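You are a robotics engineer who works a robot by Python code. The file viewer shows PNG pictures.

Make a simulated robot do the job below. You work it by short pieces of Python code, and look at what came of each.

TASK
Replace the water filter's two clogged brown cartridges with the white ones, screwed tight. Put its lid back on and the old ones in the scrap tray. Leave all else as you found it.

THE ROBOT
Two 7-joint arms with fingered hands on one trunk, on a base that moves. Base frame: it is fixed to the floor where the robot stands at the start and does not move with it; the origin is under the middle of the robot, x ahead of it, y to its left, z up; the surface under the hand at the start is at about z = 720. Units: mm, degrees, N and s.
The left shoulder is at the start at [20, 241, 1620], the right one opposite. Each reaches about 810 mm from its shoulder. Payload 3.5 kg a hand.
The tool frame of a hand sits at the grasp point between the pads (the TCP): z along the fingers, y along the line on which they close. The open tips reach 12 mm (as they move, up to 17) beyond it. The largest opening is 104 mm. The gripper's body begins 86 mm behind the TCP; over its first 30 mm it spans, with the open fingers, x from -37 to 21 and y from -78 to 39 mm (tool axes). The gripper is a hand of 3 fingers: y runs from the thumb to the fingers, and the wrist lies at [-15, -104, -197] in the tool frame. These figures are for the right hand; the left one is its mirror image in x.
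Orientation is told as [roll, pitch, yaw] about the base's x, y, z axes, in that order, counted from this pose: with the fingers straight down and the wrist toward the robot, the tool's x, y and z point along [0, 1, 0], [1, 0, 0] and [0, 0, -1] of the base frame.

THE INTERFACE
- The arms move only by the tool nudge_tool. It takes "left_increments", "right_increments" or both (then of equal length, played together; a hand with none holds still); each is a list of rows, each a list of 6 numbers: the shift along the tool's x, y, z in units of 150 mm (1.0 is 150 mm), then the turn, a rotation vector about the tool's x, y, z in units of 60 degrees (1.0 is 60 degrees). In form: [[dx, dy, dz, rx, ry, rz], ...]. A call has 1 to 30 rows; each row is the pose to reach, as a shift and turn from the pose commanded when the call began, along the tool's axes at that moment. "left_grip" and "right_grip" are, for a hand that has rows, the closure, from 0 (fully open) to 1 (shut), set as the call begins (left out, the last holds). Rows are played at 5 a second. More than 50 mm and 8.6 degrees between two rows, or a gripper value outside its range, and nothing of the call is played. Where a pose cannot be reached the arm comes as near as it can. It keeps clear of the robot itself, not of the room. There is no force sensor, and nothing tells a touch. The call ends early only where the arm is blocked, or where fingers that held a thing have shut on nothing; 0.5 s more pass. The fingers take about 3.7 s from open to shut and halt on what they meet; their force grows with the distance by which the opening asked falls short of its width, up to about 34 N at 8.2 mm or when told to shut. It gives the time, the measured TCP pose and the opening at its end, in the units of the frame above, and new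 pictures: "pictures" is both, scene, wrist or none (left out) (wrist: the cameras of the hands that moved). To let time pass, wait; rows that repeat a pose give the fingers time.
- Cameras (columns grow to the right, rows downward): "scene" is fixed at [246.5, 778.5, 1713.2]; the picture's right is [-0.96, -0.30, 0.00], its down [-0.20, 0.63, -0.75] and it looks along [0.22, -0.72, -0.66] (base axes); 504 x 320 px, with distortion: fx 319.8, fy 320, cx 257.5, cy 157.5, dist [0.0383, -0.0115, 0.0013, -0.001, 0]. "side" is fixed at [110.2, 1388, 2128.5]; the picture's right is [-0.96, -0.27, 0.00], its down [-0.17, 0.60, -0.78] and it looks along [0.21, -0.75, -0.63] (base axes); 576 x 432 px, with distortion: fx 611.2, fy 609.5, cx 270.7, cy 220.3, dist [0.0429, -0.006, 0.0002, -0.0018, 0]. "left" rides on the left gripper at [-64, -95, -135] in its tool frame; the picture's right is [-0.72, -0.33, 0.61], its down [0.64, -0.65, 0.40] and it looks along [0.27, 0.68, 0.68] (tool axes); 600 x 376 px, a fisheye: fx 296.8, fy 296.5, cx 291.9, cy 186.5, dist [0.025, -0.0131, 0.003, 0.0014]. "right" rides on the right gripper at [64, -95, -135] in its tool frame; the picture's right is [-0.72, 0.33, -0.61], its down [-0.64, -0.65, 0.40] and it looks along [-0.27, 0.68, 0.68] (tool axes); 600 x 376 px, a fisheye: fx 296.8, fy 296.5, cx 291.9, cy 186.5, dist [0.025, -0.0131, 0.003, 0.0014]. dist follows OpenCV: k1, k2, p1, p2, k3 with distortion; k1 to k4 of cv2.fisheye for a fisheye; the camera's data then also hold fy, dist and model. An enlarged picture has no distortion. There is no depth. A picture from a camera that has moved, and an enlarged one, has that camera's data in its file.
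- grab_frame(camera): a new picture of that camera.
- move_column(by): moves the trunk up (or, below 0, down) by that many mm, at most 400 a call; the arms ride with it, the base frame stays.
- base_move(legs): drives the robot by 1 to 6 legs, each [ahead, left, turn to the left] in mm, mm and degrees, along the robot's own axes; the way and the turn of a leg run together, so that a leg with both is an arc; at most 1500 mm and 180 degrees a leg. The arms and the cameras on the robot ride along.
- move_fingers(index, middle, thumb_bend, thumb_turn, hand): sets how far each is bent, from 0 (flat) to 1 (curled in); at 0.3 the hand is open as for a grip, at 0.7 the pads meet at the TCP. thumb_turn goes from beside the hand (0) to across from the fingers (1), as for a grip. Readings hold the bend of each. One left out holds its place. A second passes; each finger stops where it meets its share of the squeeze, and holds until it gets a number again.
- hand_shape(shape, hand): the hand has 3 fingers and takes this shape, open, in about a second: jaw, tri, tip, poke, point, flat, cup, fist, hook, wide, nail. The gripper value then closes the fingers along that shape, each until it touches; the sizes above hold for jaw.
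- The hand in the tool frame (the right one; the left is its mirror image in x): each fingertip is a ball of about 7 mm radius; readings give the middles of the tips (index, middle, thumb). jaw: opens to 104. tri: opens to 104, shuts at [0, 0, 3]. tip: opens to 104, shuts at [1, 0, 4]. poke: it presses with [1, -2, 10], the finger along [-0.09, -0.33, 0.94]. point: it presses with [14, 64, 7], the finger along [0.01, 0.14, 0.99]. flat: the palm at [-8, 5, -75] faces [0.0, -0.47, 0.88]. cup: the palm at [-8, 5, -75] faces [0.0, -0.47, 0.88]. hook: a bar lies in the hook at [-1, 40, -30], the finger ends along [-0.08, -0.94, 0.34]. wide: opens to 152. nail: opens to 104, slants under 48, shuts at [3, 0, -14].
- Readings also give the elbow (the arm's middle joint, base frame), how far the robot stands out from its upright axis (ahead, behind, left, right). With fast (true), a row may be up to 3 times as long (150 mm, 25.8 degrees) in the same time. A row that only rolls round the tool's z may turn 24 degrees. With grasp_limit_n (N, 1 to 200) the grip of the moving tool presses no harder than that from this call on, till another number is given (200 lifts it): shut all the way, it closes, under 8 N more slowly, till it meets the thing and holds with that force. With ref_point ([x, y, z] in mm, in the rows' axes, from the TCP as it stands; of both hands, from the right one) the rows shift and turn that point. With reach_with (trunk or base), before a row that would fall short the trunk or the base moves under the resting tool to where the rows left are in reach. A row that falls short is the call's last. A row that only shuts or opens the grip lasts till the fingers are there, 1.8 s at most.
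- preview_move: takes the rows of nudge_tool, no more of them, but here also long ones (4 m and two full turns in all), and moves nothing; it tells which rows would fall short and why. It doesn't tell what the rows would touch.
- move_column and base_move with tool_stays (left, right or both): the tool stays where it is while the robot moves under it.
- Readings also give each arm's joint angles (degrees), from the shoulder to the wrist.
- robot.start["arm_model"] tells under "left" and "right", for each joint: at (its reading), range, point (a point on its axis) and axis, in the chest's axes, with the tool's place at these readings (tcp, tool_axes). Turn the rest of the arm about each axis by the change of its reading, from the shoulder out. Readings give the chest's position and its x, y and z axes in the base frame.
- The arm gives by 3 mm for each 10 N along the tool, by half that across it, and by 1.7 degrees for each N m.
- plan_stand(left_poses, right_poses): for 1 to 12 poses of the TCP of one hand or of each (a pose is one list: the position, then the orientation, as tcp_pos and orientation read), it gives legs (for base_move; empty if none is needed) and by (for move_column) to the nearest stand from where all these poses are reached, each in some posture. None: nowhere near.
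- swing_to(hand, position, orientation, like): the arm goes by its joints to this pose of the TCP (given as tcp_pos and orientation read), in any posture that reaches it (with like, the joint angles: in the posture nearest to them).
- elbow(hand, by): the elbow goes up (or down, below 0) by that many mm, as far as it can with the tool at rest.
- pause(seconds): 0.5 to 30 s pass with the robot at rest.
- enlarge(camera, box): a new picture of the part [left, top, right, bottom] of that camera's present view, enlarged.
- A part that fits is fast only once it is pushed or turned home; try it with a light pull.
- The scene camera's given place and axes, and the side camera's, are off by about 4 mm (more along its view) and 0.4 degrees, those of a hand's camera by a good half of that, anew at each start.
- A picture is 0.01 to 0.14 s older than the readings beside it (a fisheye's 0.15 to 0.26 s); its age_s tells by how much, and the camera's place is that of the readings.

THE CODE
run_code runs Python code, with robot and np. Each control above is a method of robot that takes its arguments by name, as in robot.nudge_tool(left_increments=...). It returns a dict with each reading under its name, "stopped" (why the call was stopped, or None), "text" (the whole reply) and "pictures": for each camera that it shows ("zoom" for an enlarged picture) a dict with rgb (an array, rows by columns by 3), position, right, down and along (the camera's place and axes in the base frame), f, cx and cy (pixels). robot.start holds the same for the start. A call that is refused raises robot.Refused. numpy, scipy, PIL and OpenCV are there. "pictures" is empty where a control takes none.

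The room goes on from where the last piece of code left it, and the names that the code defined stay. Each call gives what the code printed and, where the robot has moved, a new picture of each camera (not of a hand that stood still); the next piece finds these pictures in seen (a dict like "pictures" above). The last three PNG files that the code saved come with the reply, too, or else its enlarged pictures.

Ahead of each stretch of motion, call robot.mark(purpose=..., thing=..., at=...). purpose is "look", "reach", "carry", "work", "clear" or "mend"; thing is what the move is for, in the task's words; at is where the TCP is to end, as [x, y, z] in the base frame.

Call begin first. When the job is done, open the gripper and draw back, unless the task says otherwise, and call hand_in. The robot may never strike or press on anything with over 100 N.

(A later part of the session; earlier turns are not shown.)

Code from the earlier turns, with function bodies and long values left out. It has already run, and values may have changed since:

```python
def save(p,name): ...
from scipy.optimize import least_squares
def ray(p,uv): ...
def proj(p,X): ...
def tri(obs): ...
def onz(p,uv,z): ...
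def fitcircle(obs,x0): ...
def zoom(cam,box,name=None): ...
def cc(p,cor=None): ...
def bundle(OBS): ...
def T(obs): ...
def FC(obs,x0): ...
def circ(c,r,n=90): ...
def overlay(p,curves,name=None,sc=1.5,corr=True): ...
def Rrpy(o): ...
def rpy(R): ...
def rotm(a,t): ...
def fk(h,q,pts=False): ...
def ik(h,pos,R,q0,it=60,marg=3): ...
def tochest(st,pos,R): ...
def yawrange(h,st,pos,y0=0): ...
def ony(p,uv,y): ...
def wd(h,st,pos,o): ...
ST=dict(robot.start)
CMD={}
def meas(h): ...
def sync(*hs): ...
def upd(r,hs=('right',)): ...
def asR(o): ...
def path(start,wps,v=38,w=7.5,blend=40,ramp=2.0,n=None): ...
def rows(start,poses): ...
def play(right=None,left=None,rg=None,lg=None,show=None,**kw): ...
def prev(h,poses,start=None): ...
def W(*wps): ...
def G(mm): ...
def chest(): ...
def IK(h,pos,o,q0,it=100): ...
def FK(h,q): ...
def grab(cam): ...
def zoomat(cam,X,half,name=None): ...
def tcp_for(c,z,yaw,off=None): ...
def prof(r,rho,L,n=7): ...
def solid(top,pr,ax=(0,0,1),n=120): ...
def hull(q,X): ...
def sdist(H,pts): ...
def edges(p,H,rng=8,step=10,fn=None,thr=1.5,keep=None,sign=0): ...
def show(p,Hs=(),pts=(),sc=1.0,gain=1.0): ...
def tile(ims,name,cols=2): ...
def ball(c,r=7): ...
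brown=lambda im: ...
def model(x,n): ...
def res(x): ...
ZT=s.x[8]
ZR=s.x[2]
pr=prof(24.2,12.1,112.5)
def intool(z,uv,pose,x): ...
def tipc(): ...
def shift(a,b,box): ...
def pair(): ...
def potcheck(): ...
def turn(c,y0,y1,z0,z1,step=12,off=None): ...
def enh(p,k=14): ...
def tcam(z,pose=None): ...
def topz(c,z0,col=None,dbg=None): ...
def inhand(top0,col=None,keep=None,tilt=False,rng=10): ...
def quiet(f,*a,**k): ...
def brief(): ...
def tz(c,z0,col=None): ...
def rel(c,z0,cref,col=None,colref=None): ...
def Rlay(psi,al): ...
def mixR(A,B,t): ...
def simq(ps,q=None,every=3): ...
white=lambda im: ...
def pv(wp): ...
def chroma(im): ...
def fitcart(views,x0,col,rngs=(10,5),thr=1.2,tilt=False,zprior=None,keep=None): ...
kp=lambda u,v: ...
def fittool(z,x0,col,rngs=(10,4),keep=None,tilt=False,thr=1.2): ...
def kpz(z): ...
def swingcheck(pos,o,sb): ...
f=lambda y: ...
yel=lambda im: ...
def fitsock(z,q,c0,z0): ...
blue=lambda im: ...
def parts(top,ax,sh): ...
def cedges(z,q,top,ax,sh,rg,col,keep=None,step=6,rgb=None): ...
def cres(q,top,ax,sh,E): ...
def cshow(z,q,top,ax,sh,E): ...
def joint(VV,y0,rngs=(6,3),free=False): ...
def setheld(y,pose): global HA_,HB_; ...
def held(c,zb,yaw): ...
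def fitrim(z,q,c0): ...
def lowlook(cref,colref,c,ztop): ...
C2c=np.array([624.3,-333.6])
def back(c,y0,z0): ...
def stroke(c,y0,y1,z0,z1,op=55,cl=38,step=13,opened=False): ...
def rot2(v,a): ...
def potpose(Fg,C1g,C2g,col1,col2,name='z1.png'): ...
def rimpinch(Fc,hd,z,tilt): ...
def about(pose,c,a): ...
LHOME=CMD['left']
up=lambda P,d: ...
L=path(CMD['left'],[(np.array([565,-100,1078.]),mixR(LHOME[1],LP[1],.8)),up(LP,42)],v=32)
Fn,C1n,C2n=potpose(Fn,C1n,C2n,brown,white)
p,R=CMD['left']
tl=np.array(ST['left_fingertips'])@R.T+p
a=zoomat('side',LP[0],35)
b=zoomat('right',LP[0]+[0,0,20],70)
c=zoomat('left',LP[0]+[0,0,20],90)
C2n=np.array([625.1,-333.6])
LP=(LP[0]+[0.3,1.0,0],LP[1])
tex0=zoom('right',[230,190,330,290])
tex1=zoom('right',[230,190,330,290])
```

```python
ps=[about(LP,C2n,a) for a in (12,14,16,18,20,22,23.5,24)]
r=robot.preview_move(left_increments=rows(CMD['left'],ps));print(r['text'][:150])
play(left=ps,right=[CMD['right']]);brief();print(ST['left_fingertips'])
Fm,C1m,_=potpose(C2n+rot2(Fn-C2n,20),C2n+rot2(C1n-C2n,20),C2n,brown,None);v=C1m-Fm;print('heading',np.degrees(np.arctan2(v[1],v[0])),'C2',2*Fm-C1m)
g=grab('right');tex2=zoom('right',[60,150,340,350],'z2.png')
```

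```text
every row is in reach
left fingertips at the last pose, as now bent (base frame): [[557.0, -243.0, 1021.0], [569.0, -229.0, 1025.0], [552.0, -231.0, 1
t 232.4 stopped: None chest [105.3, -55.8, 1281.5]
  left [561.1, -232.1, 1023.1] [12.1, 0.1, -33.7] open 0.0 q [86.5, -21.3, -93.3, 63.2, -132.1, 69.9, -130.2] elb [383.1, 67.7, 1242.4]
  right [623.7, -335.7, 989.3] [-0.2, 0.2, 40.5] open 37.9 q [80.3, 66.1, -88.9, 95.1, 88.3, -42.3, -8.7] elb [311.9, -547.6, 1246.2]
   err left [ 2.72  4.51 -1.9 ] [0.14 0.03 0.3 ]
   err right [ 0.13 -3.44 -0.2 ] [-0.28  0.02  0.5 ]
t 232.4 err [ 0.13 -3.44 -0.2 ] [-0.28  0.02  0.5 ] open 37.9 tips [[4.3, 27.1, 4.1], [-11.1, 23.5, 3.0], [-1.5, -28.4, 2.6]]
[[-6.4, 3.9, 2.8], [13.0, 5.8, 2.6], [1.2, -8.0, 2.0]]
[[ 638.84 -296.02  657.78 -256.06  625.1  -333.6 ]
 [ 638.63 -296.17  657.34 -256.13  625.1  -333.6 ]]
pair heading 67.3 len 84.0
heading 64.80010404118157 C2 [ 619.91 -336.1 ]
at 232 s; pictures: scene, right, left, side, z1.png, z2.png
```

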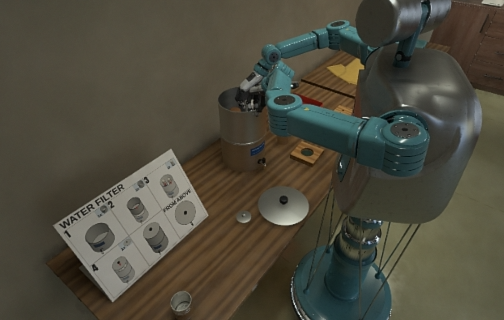

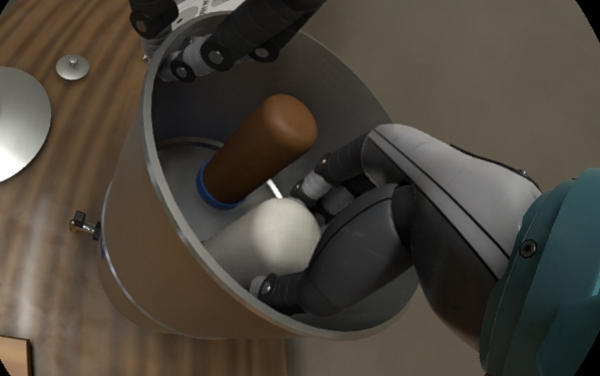

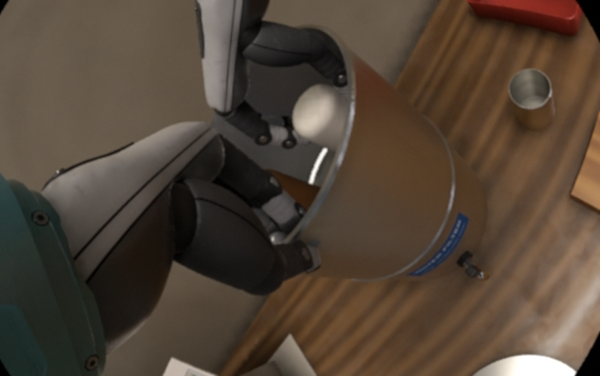

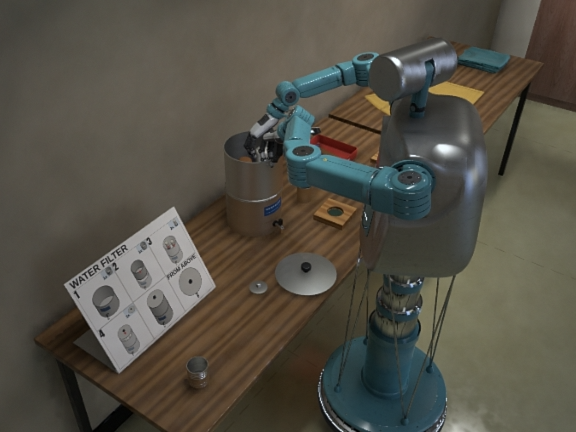

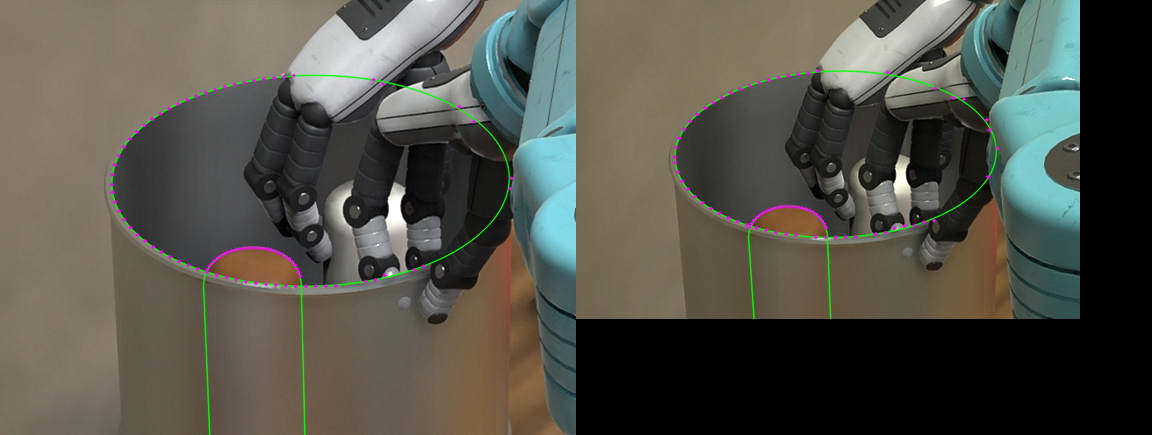

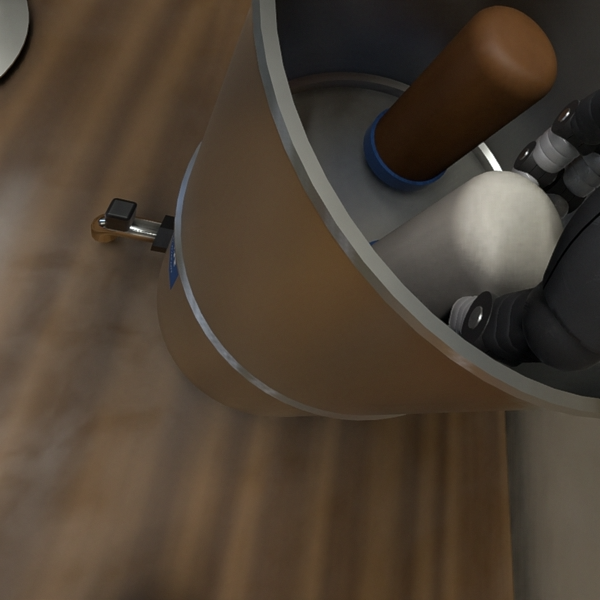

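```python
robot.mark(purpose='clear',thing="water filter's rim and first white cartridge",at=[520,-60,980])
quiet(play,left=[CMD['left']],right=[CMD['right']],lg=G(26),rg=G(56));brief();print(ST['left_opening'],ST['left_tcp_pos'])
Fm,C1m,_=potpose(Fm,C1m,C2n,brown,None);v=C1m-Fm;C2m=2*Fm-C1m;print('heading',np.degrees(np.arctan2(v[1],v[0])),'C2',C2m)
LW=(np.array([520,-60,985.]),Rrpy([0,-45,-40]))
Lc=CMD['left']
L=path(Lc,[up(Lc,50),(Lc[0]+[-25,70,50],mixR(Lc[1],LW[1],.3)),LW],v=24,blend=20)
Rr=[tcp_for(C2m,989.5,40)]*4+path(tcp_for(C2m,989.5,40),[tcp_for(C2m,1045,35),tcp_for(C2m+[10,20],1062,0),tcp_for(C1m,1055,-85)],v=14,w=8,blend=10)
print(len(L),len(Rr));N=max(len(L),len(Rr));pad=lambda a:a+[a[-1]]*(N-len(a))
r=robot.preview_move(left_increments=rows(CMD['left'],pad(L)),right_increments=rows(CMD['right'],pad(Rr)));print(r['text'])
for yy in (-90,-100,-110,-120): print(yy,pv(W(tcp_for(C2m,1060,0),tcp_for(C1m,1055,-85),tcp_for(C1m,990,yy),tcp_for(C1m,990,10),tcp_for(C1m,990,yy))))
```

```text
t 233.9 err [ 0.63 -0.44  0.7 ] [0. 0. 0.] open 56.2 tips [[6.0, 34.7, 4.1], [-10.8, 34.8, 4.0], [-0.1, -36.8, 3.4]]
25.7 [557.6, -236.0, 1024.8]
[[ 638.84 -295.97  657.8  -256.05  625.1  -333.6 ]
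 [ 638.59 -296.1   657.36 -256.06  625.1  -333.6 ]]
pair heading 67.3 len 84.1
heading 64.73975034256115 C2 [ 619.85 -336.02]
14 25
left hand would fall short: row 9, 10, 11, 12, 13, 14, 15, 16, 17, 18, 19, 20, 21, 22, 23, 24, 25 (row 9: joint 5 at its end (1 is at the shoulder); short by 6.0 mm and 1.0 degrees; another posture of the arm reaches the last pose; with reach_with the robot looks for a place from which the rows are in reach)
left fingertips at the last pose, as now bent (base frame): [[528.0, -76.0, 996.0], [539.0, -63.0, 996.0], [509.0, -52.0, 968.0]]
right fingertips at the last pose, as now bent (base frame): [[668.0, -291.0, 1051.0], [651.0, -292.0, 1051.0], [656.0, -221.0, 1052.0]]
-90 right hand would fall short: row 4, 5 (row 4: the arm would meet the other arm; short by 1.0 mm and 50.0 degrees; another posture of the arm
-100 right hand would fall short: row 4, 5 (row 4: the arm would meet the other arm; short by 1.0 mm and 50.0 degrees; another posture of the arm
-110 right hand would fall short: row 4, 5 (row 4: the arm would meet the other arm; short by 1.0 mm and 51.0 degrees; another posture of the arm
-120 right hand would fall short: row 3, 4, 5 (row 3: the arm would meet the other arm; short by 7.0 mm and 4.0 degrees; the last pose is in reac
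at 234 s; pictures: scene, right, left, side, z1.png
```

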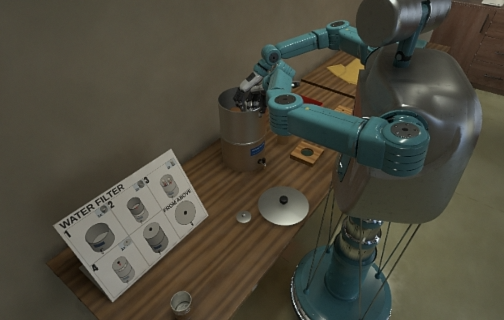

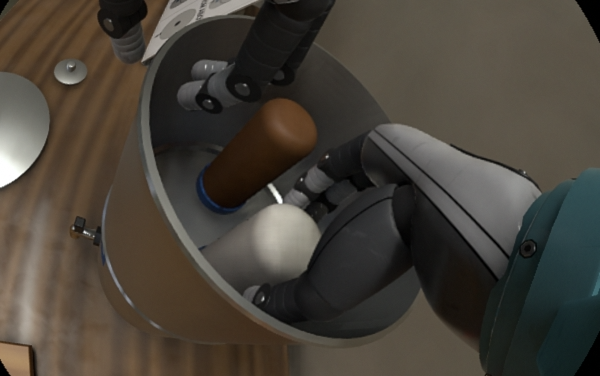

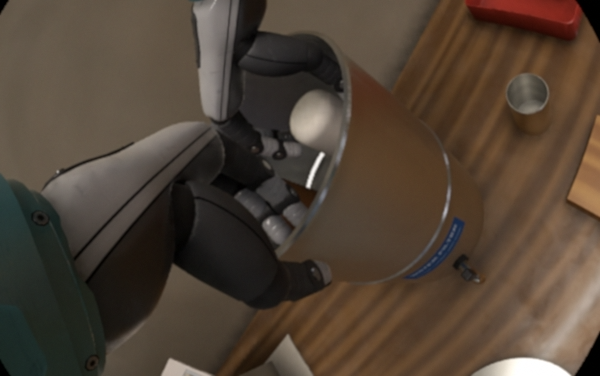

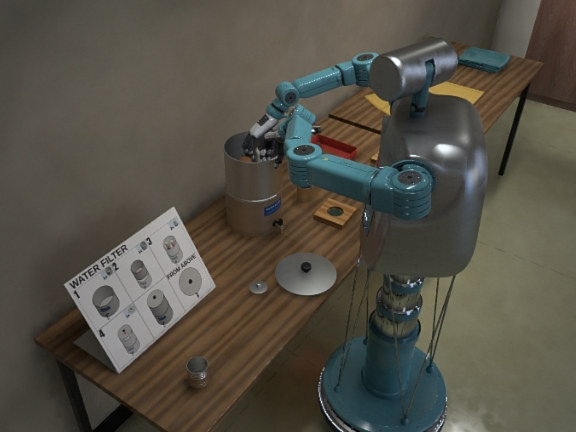

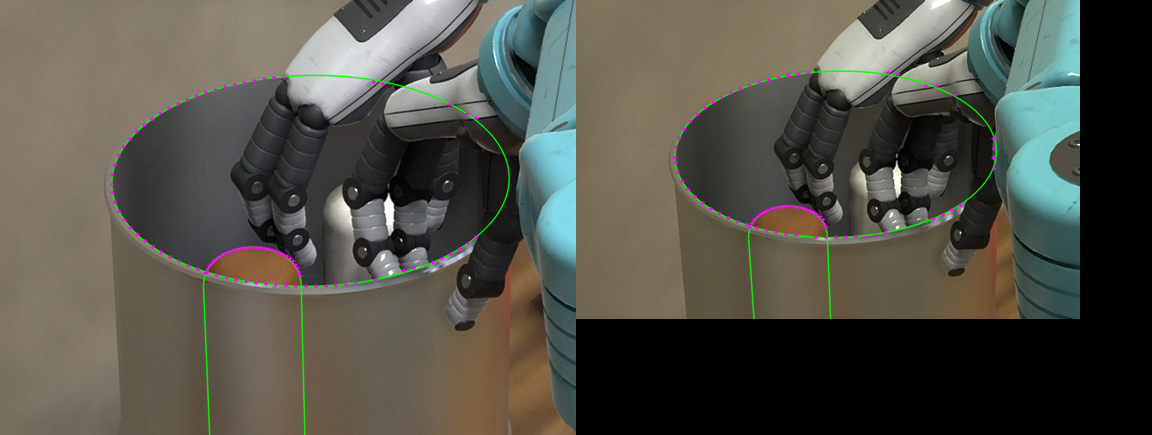

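```python
def wedge(Fc,hd,z,pitch,yaw,gap):
    R=Rrpy([0,pitch,yaw]);tip=np.array([2,21.,3.5]);return np.array([*(Fc+rot2([100+7+gap,0],hd)),z])-R@tip,R
for pitch in (-15,-30,-45):
  for yaw in (-40,-60):
    LW=(np.array([520,-20,990.]),Rrpy([0,pitch,yaw]))
    r=robot.preview_move(left_increments=rows(CMD['left'],[up(Lc,50),(Lc[0]+[-15,80,50],mixR(Lc[1],LW[1],.3)),LW,wedge(Fm,145,910,pitch,yaw,20),wedge(Fm,145,910,pitch,yaw,0)]));print(pitch,yaw,r['text'].split('\n')[0][:140])
```

```text
-15 -40 every row is in reach
-15 -60 every row is in reach
-30 -40 left hand would fall short: row 4, 5 (row 4: joint 5, 7 at its end (1 is at the shoulder); short by 165.0 mm and 0.0 degrees; another postur
-30 -60 every row is in reach
-45 -40 left hand would fall short: row 3, 4, 5 (row 3: joint 5 at its end (1 is at the shoulder); short by 108.0 mm and 23.0 degrees; another postu
-45 -60 every row is in reach
at 234 s; pictures: scene, side
```

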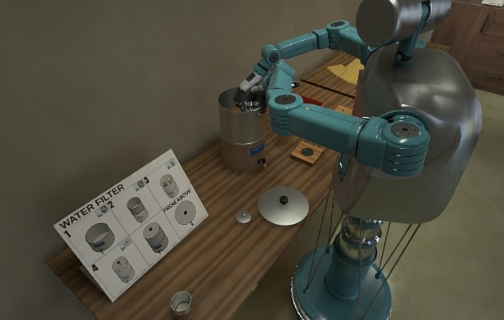

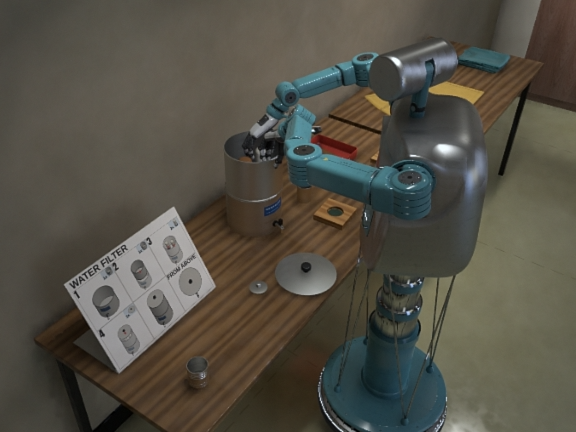

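```python
LW=(np.array([520,-70,930.]),Rrpy([0,-45,-60]))
L=path(Lc,[up(Lc,50),(Lc[0]+[-15,80,50],mixR(Lc[1],LW[1],.3)),LW],v=24,blend=20)
Rr=[tcp_for(C2m+[1,.5],990,40)]+path(tcp_for(C2m+[1,.5],990,40),[tcp_for(C2m+[1,.5],1048,38),tcp_for(C2m+[8,12],1062,5),tcp_for(C1m,1055,-85)],v=11,w=8,blend=10)
N=max(len(L),len(Rr));print(len(L),len(Rr))
r=robot.preview_move(left_increments=rows(CMD['left'],pad(L)),right_increments=rows(CMD['right'],pad(Rr)));print(r['text'][:200])
if 'every row' in r['text']:
    robot.mark(purpose='reach',thing="left clogged brown cartridge",at=tcp_for(C1m,990,-100)[0].tolist())
    play(left=L,right=Rr)
    for yy in (-90,-100,-110,-120,-135): print(yy,pv(W(tcp_for(C1m,990,yy),tcp_for(C1m,990,10),tcp_for(C1m,990,yy))))
    F,C1,C2=potpose(Fm,C1m,C2m,brown,white)
    pose=CMD['right'];zz=zoomat('right',[*C1,960],90)
    y1,st1,im2=joint([(zz,tcam(zz,pose),brown,kpz(zz))],[*C1,ZT,0,0],rngs=(10,4,3));tile(im2,'z2.png',1)
```

```text
15 24
every row is in reach
left fingertips at the last pose, as now bent (base frame): [[522.0, -88.0, 941.0], [536.0, -79.0, 941.0], [512.0, -59.0, 913.0]]
right fingertips at the last pose, as now bent (
t 239.1 stopped: None chest [105.5, -56.4, 1280.2]
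  left [519.1, -69.8, 929.7] [-0.1, -44.8, -59.7] open 25.7 q [42.9, 32.8, -77.1, 96.2, -160.6, -3.9, -153.9] elb [263.2, 339.4, 1069.7]
  right [659.7, -256.1, 1053.9] [-0.2, 0.1, -85.1] open 56.2 q [95.9, 21.9, -98.0, 69.7, 68.3, -110.6, 134.2] elb [442.8, -357.9, 1281.4]
   err left [-0.9  0.2 -0.3] [0.14 0.16 0.23]
   err right [ 0.6   0.12 -1.1 ] [ 0.08  0.21 -0.1 ]
-90 every row is in reach
-100 every row is in reach
-110 every row is in reach
-120 every row is in reach
-135 right hand would fall short: row 1, 3 (row 1: the arm is stretched; short by 10.0 mm and 8.0 degrees; the last pose is in reach with the tru
[[ 638.83 -295.81  657.62 -255.32  619.47 -334.71]
 [ 638.49 -295.92  657.2  -255.27  619.01 -334.61]]
pair heading 64.3 len 88.1
top [ 655.08 -254.53 1007.92] tilt [-0.3  -0.36] L 112.2 base [ 655.73 -253.76  885.12] stem [ 655.79 -253.7   875.12] rms 0.39
at 239 s; pictures: scene, right, left, side, z1.png, z2.png
```

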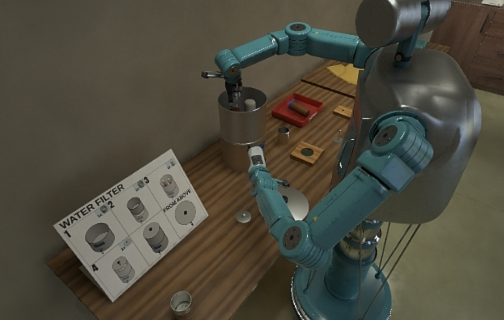

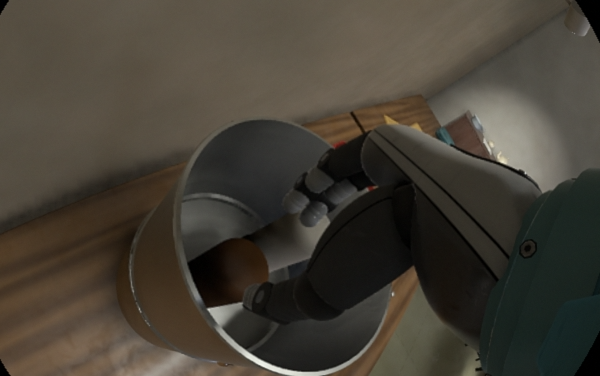

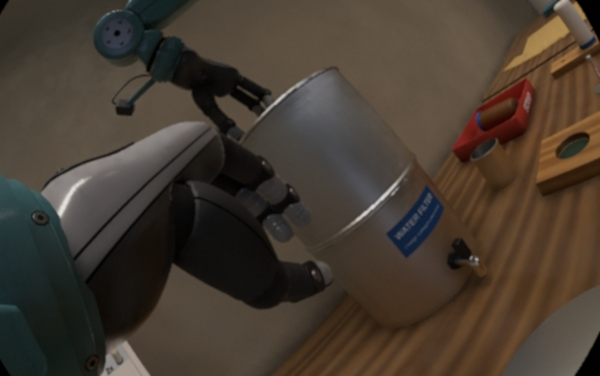

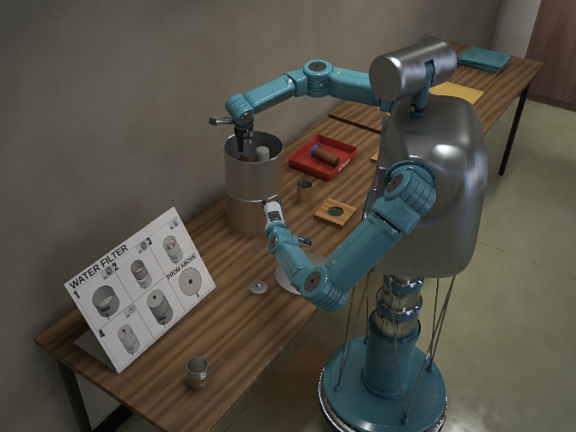

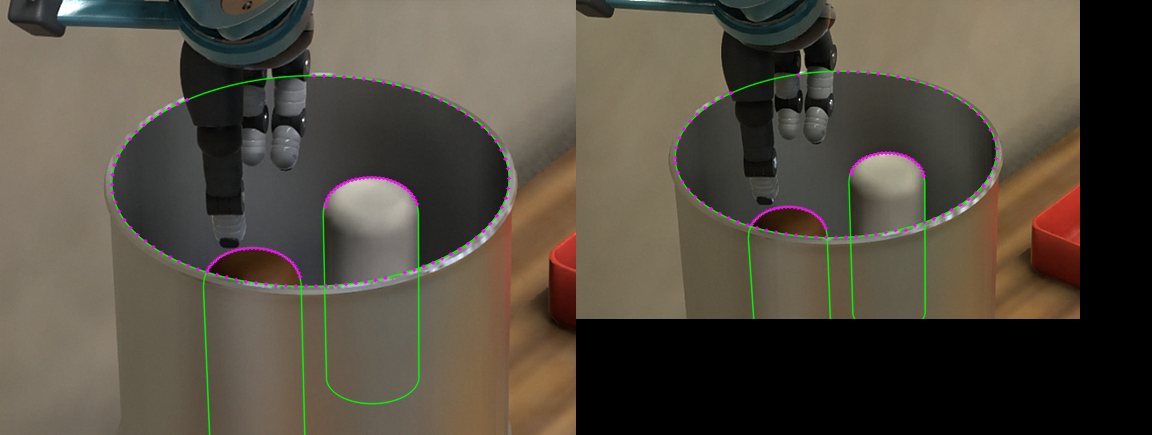

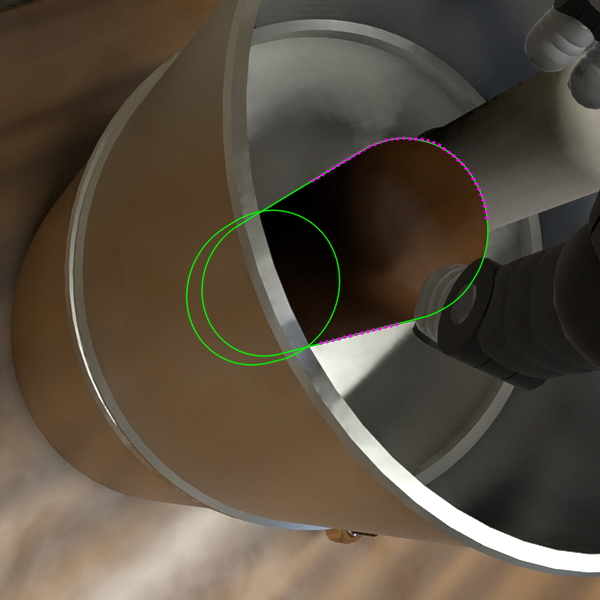

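```python
C1c=np.array([656.5,-254.9])
def topz(c,z0,col=None,dbg=None):
    out=[];ims=[]
    for cam,box in (('side',[232,135,276,170]),('scene',[224,92,262,116])):
        z=zoom(cam,box);q=cc(z);H=hull(q,solid([*c,z0],pr));t=proj(q,[*c,z0-6])[0]
        e=edges(z,H,7,4,fn=col or brown,sign=-1,thr=2.5,keep=lambda u,v:v<t[1]-4)
        if len(e)<5: out.append([np.nan,np.nan]);ims.append(show(z,gain=1.6));continue
        s=least_squares(lambda x:sdist(hull(q,solid([c[0]+.96*x[1],c[1]+.28*x[1],x[0]],pr)),e),[z0,0],loss='cauchy',f_scale=.5)
        out.append(np.round(s.x,2).tolist());ims.append(show(z,[],[e],gain=1.6))
    if dbg: tile(ims,dbg)
    return out
print(topz(C1,ZT),topz(C2,ZT,white))
wp=W(tcp_for(C1c,1025,-85),tcp_for(C1c,992,-88),tcp_for(C1c,989.5,-108))
quiet(play,right=path(CMD['right'],wp,v=16,w=7,blend=6),rg=G(55));brief()
quiet(play,right=[CMD['right']],rg=G(38));brief()
robot.mark(purpose='work',thing="left clogged brown cartridge",at=tcp_for(C1c,990,12)[0].tolist())
quiet(play,right=turn(C1c,-108,-88,989.5,989.7,step=5));brief()
_=potpose(F,C1,C2,None,None);print(topz(C1,ZT,dbg='z2.png'),topz(C2,ZT,white))
```

```text
[[1007.19, 0.1], [1007.22, -0.09]] [[1007.15, 0.16], [1007.1, 0.06]]
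t 241.3 err [ 0.57 -0.55  0.2 ] [ 0.19 -0.06  0.  ] open 55.9 tips [[5.9, 35.3, 3.5], [-10.8, 34.8, 4.0], [-0.1, -36.5, 3.8]]
t 242.7 err [-1.33  1.65  0.2 ] [ 0.35 -0.22  0.2 ] open 37.6 tips [[6.4, 26.4, 3.6], [-11.4, 26.8, 3.2], [-0.3, -29.3, 2.5]]
t 244.2 err [ 1.29  0.25 -0.7 ] [-0.09 -0.2  -0.5 ] open 39.6 tips [[5.8, 25.2, 4.0], [-10.7, 26.3, 3.4], [3.9, -28.7, 2.8]]
[[ 637.8  -295.68  657.41 -255.3   619.24 -334.66]
 [ 637.48 -295.8   657.41 -255.3   619.24 -334.66]]
pair heading 64.3 len 88.1
[[1007.05, -1.04], [1006.99, -1.27]] [[1007.19, -0.3], [1007.15, -0.4]]
at 244 s; pictures: scene, right, side, z1.png, z2.png
```

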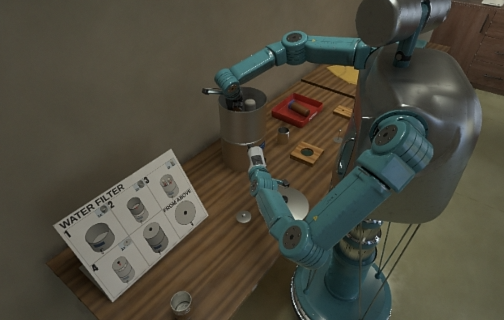

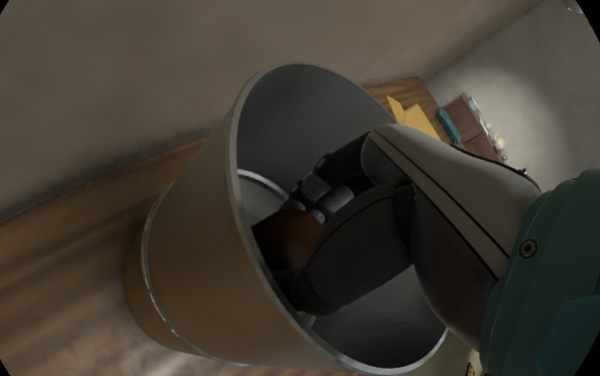

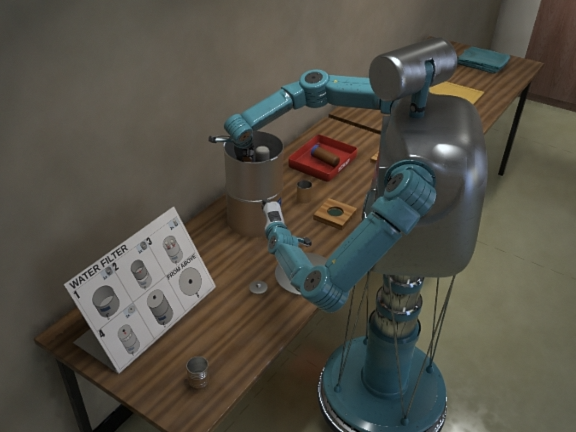

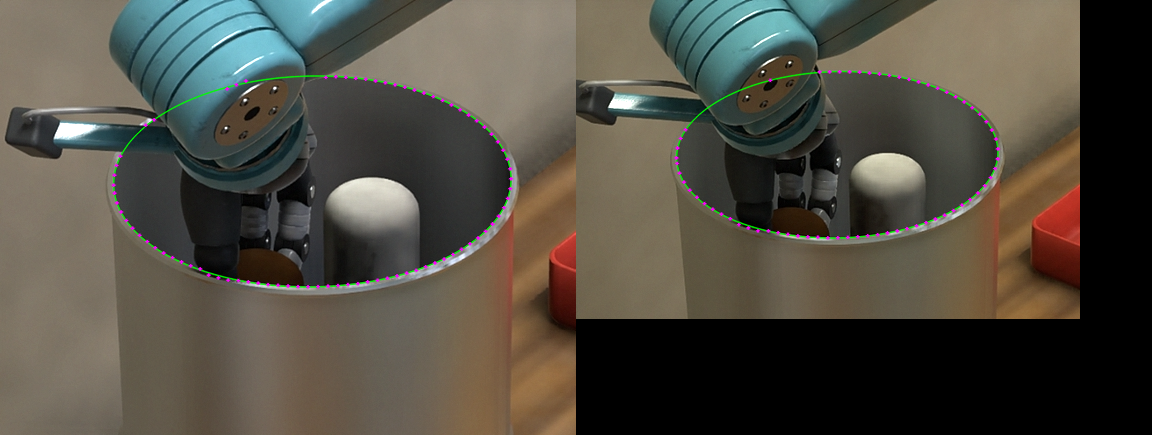

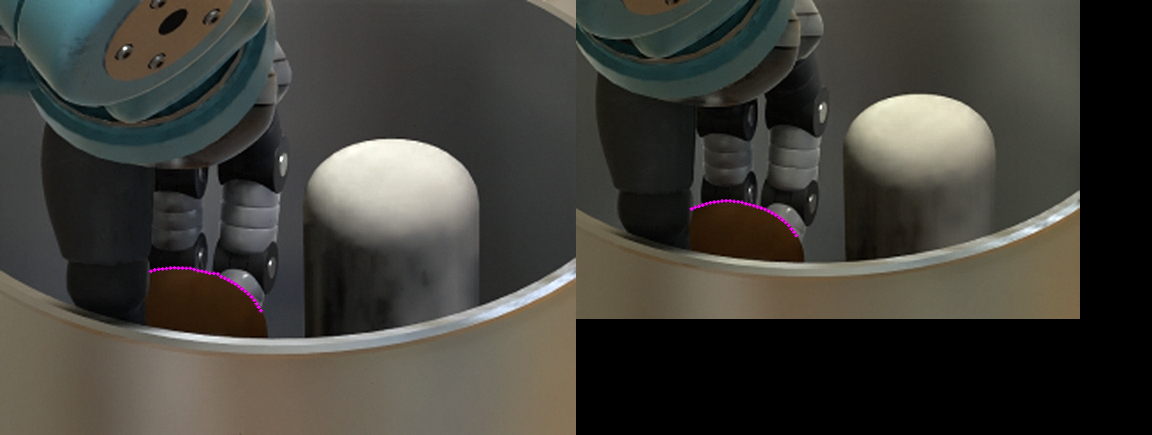

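```python
def c1z(z0,col):
    global F,C2
    F,_,C2=quiet(potpose,F,C1,C2,None,white);c=2*F-C2+DC1;t=np.array(topz(c,z0,col,dbg='z2.png'));v=F-C2
    print('   F',F,'C2',C2,'hd',np.degrees(np.arctan2(v[1],v[0])).round(1),'top',t.tolist());return np.nanmean(t[:,0])-1007.2
DC1=C1-(2*F-C2);print(DC1)
print(c1z(ZT,brown))
quiet(play,right=turn(C1c,-88,-70,989.7,989.9,step=7));brief();print(c1z(ZT,brown))
quiet(play,right=turn(C1c,-70,12,989.9,991,step=11));brief();print(topz(C1,ZT+1,dbg='z3.png'));print(c1z(ZT+1,brown))
```

```text
[-0.67  1.78]
   F [ 637.64 -295.75] C2 [ 618.83 -334.88] hd 64.3 top [[1007.58, 0.29], [1007.6, 0.07]]
0.38999999999998636
t 245.5 err [ 0.69  0.97 -1.1 ] [-0.12 -0.26 -0.1 ] open 38.8 tips [[5.7, 21.7, 2.8], [-9.8, 26.2, 3.5], [0.3, -28.4, 2.9]]
   F [ 629.24 -299.43] C2 [ 613.67 -339.75] hd 68.9 top [[1007.0, 0.09], [1006.99, -0.2]]
-0.20500000000004093
t 247.9 err [-0.28 -3.13 -0.8 ] [ 0.29  0.06 -0.6 ] open 38.8 tips [[5.3, 27.3, 4.0], [-11.6, 25.8, 4.5], [-5.3, -27.2, 3.1]]
[[1006.38, -0.1], [1006.93, 0.37]]
   F [ 633.53 -300.03] C2 [ 613.67 -339.75] hd 63.4 top [[1008.02, -0.65], [1006.16, -0.01]]
-0.11000000000012733
at 248 s; pictures: scene, right, side, z3.png, z1.png, z2.png
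```

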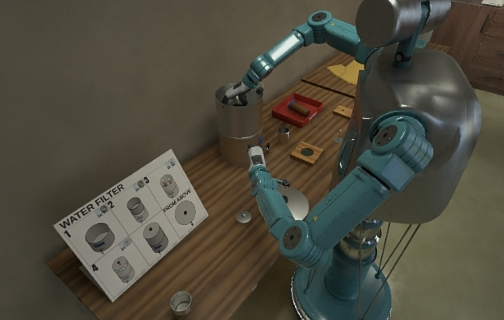

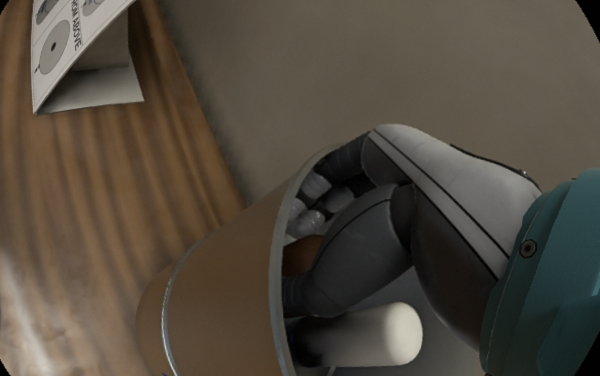

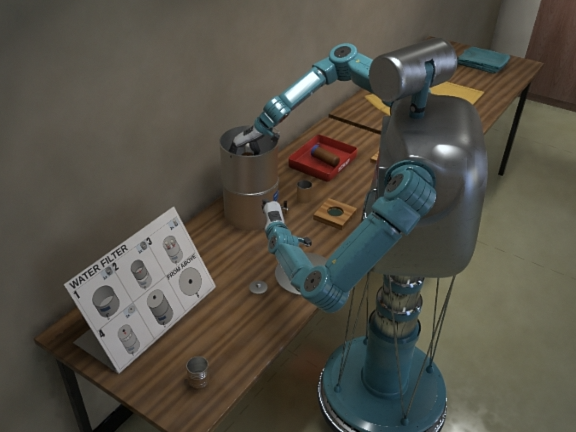

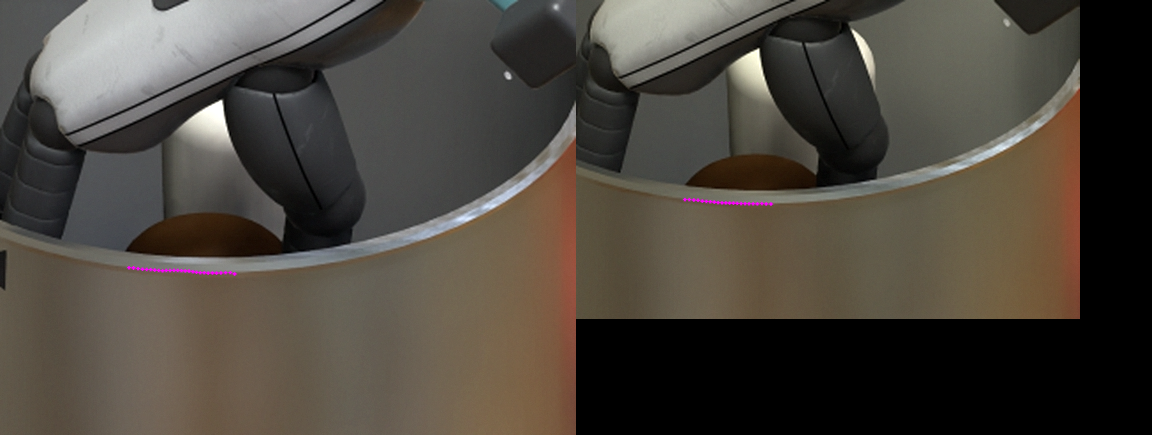

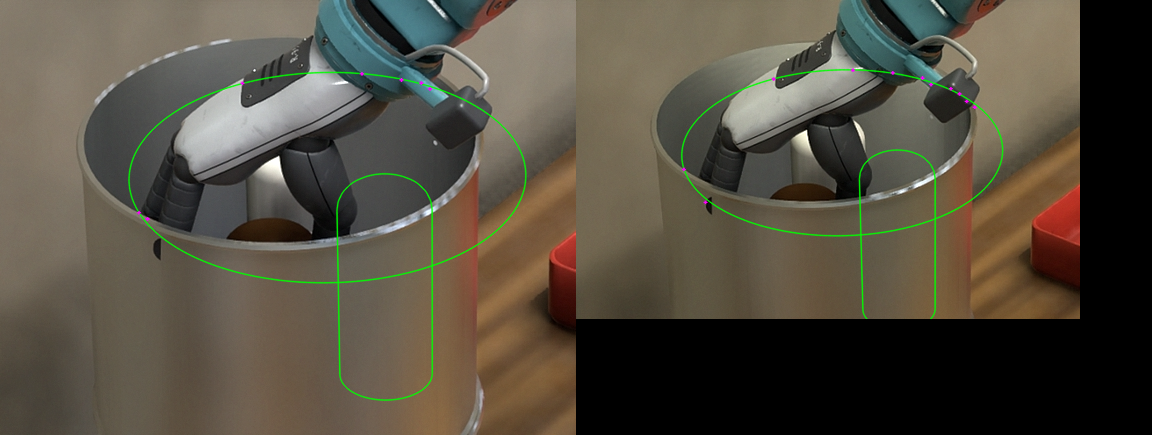

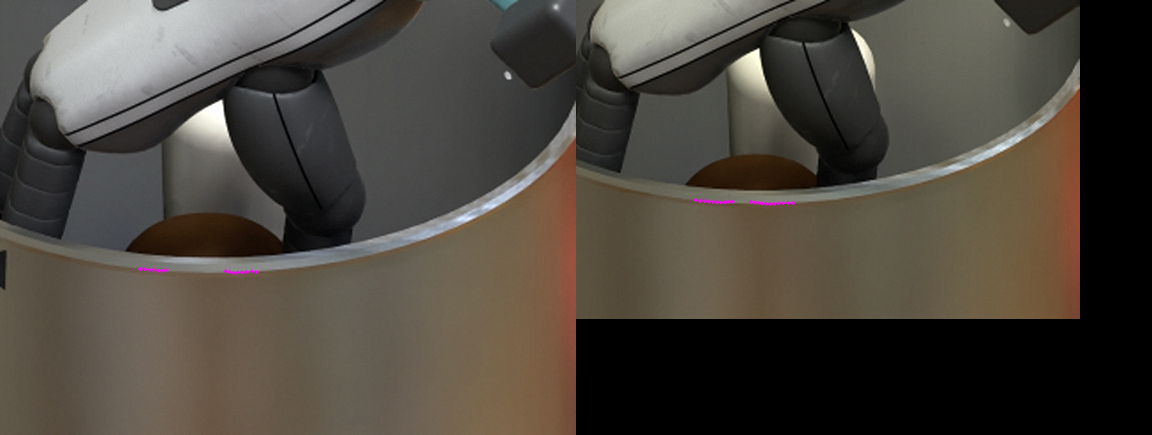

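```python
a=zoom('left',[220,40,520,340]);b=zoom('side',[195,110,315,245]);c=zoom('right',[200,140,440,376]);d=zoom('scene',[195,70,290,180])
tile([show(a,gain=1.5),show(c,gain=1.8),show(b,gain=1.5),show(d,gain=1.5)],'z3.png')
z=zoom('side',[210,120,290,184])
print(onz(cc(z),(278,141),ZR))
Fg=onz(cc(z),(278,141),ZR)[:2]
Fx,C1x,C2x=potpose(Fg,Fg+rot2([44,0],105),Fg-rot2([44,0],105),brown,white)
```

```text
[ 663.99 -323.76 1037.07]
[[ 664.85 -328.85  657.28 -284.23  670.58 -364.87]
 [ 664.51 -328.86  656.82 -284.19  673.98 -374.59]]
pair heading 100.1 len 86.9
at 248 s; pictures: z3.png, z1.png
```

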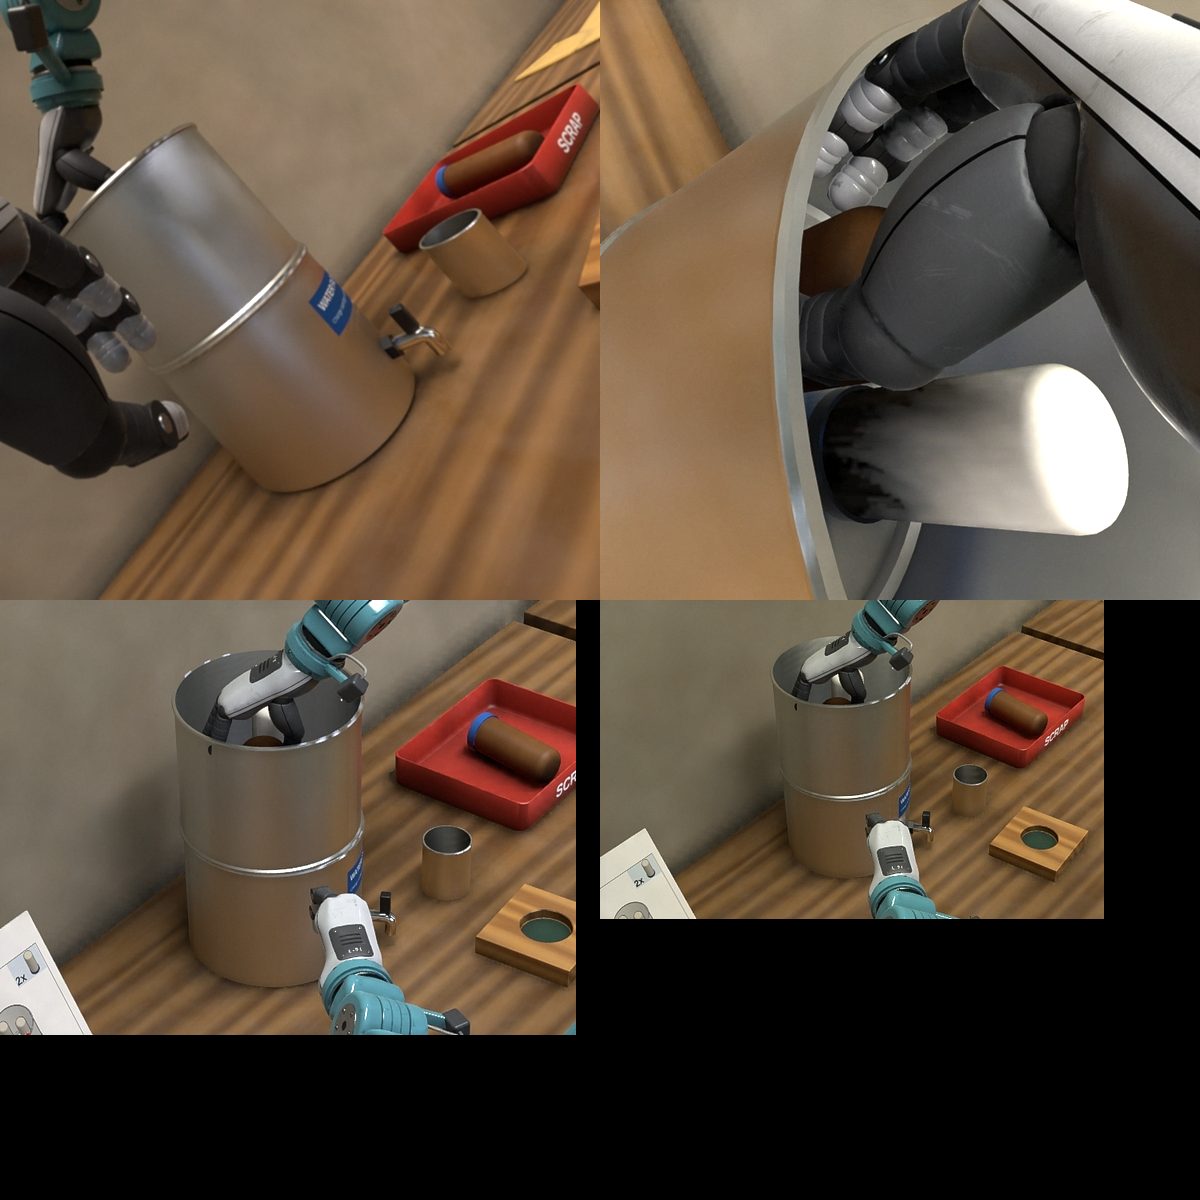

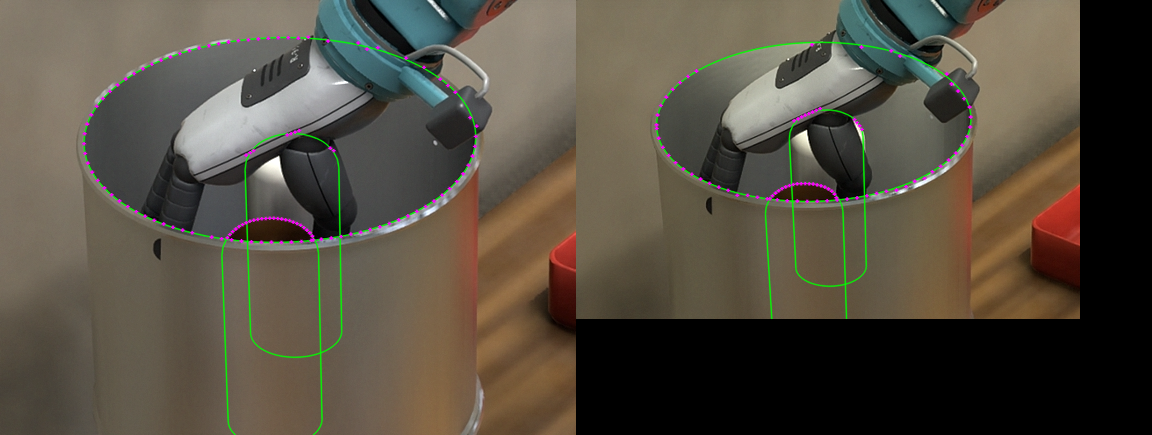

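```python
F=Fx.copy();C1=C1x.copy();C2=2*F-C1
robot.mark(purpose='mend',thing="left clogged brown cartridge",at=[657,-284,1050])
p0=CMD['right'][0]
ps=W((p0+[0,-1,0],[0,0,8]),(p0+[0,-2.5,0],[0,0,3]),(p0+[0,-3,3],[0,0,2]),(p0+[0,-3.5,8],[0,0,2]),(p0+[0,-5,14],[0,0,2]),(p0+[0,-9,22],[0,0,2]))
play(right=ps);brief()
F,C1,C2=potpose(F,C1,C2,brown,None)
a=zoom('left',[220,40,520,340],'z2.png')
```

```text
t 249.6 stopped: None chest [105.3, -57.7, 1280.4]
  right [656.6, -263.3, 1012.3] [0.1, -0.1, 2.1] open 39.1 q [101.8, 49.0, -113.3, 101.5, 54.3, -54.0, 71.7] elb [382.8, -487.3, 1296.2]
   err right [ 0.12 -0.93 -0.7 ] [ 0.1 -0.1  0.1]
t 249.6 err [ 0.12 -0.93 -0.7 ] [ 0.1 -0.1  0.1] open 39.1 tips [[6.2, 25.3, 4.2], [-11.6, 25.8, 4.5], [-0.1, -26.5, 2.5]]
[[ 664.86 -328.94  657.39 -284.43  672.31 -373.49]
 [ 664.55 -328.94  657.04 -284.34  672.31 -373.49]]
pair heading 99.6 len 90.4
at 250 s; pictures: scene, right, side, z1.png, z2.png
```

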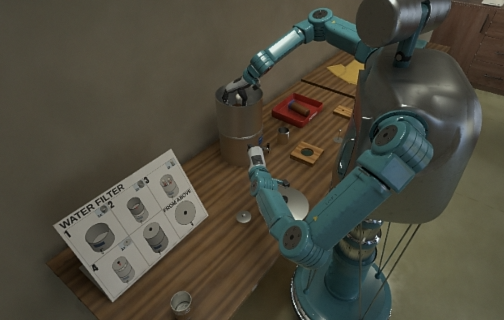

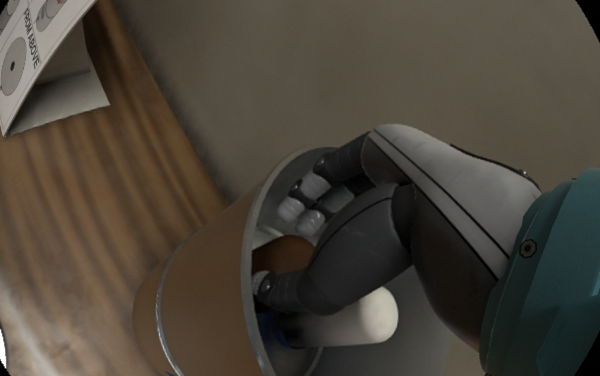

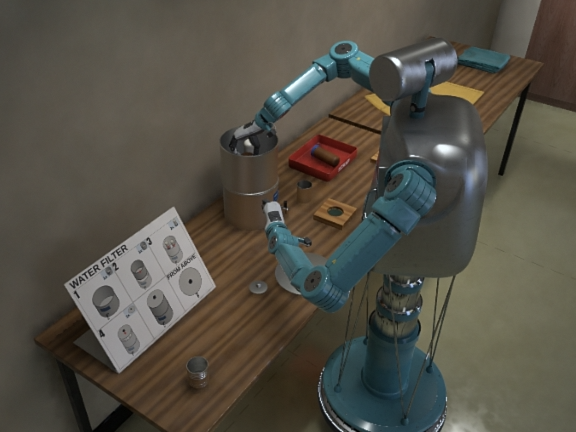

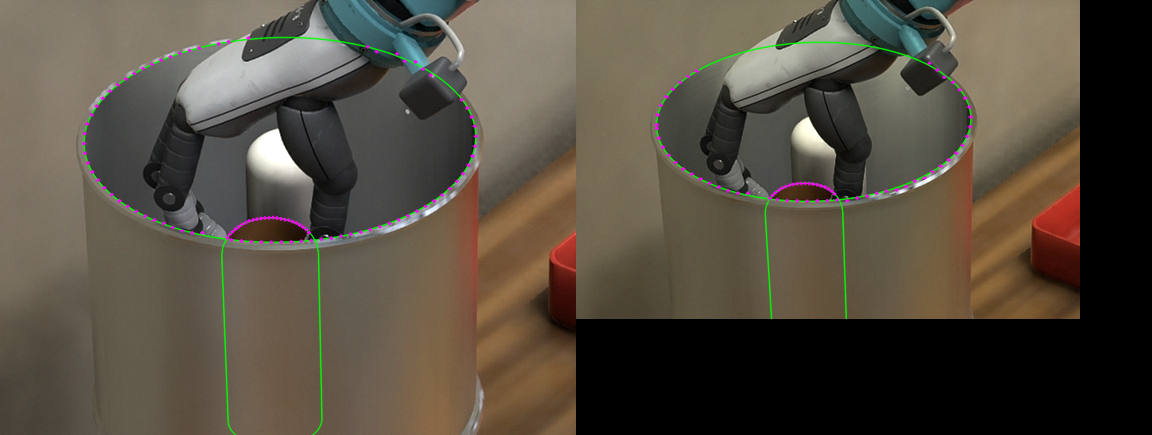

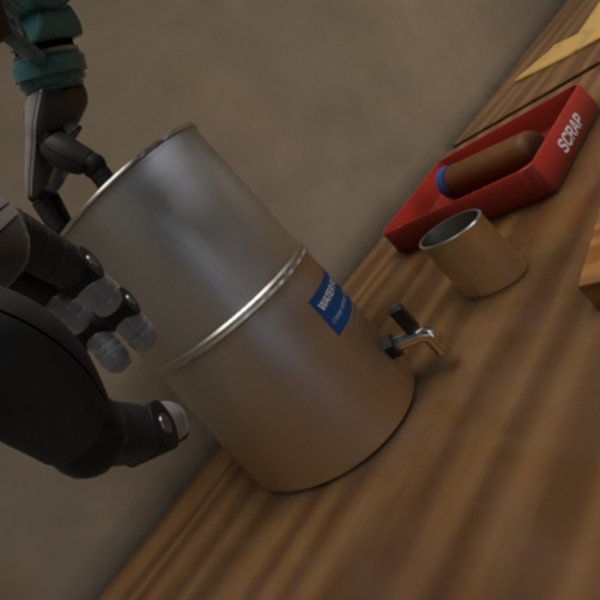

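```python
C1c=np.array([656.7,-285.0]);OFFu=np.array([0.3,-0.3,0])
robot.mark(purpose='mend',thing="left clogged brown cartridge",at=tcp_for(C1c,989,-50)[0].tolist())
quiet(play,right=path(CMD['right'],W((CMD['right'][0]+[0,-6,12],[0,0,0]),tcp_for(C1c,1028,-25,OFFu)),v=10,blend=5))
quiet(play,right=path(CMD['right'],W(tcp_for(C1c,1024,-48,OFFu),tcp_for(C1c,989,-50,OFFu)),v=10,w=6,blend=4)+[tcp_for(C1c,989,-50,OFFu)],rg=G(56));brief()
zh=zoom('right',[175,175,345,345]);x,im=fittool(zh,[0,0,-18],brown,thr=3);print(x)
F,C1,_=potpose(F,C1,C2,brown,None);tile([im],'z2.png',1)
```

```text
t 253.8 err [ 1.44  0.52 -0.1 ] [-0.01 -0.14  0.  ] open 54.4 tips [[5.9, 35.0, 4.3], [-10.9, 35.7, 4.4], [-0.3, -36.0, 2.5]]
[ -1.42  -0.72 -16.67   0.     0.  ]
[[ 664.87 -328.95  657.35 -284.12  672.31 -373.49]
 [ 664.58 -329.04  657.23 -283.65  672.31 -373.49]]
pair heading 99.5 len 90.9
at 254 s; pictures: scene, right, side, z1.png, z2.png
```

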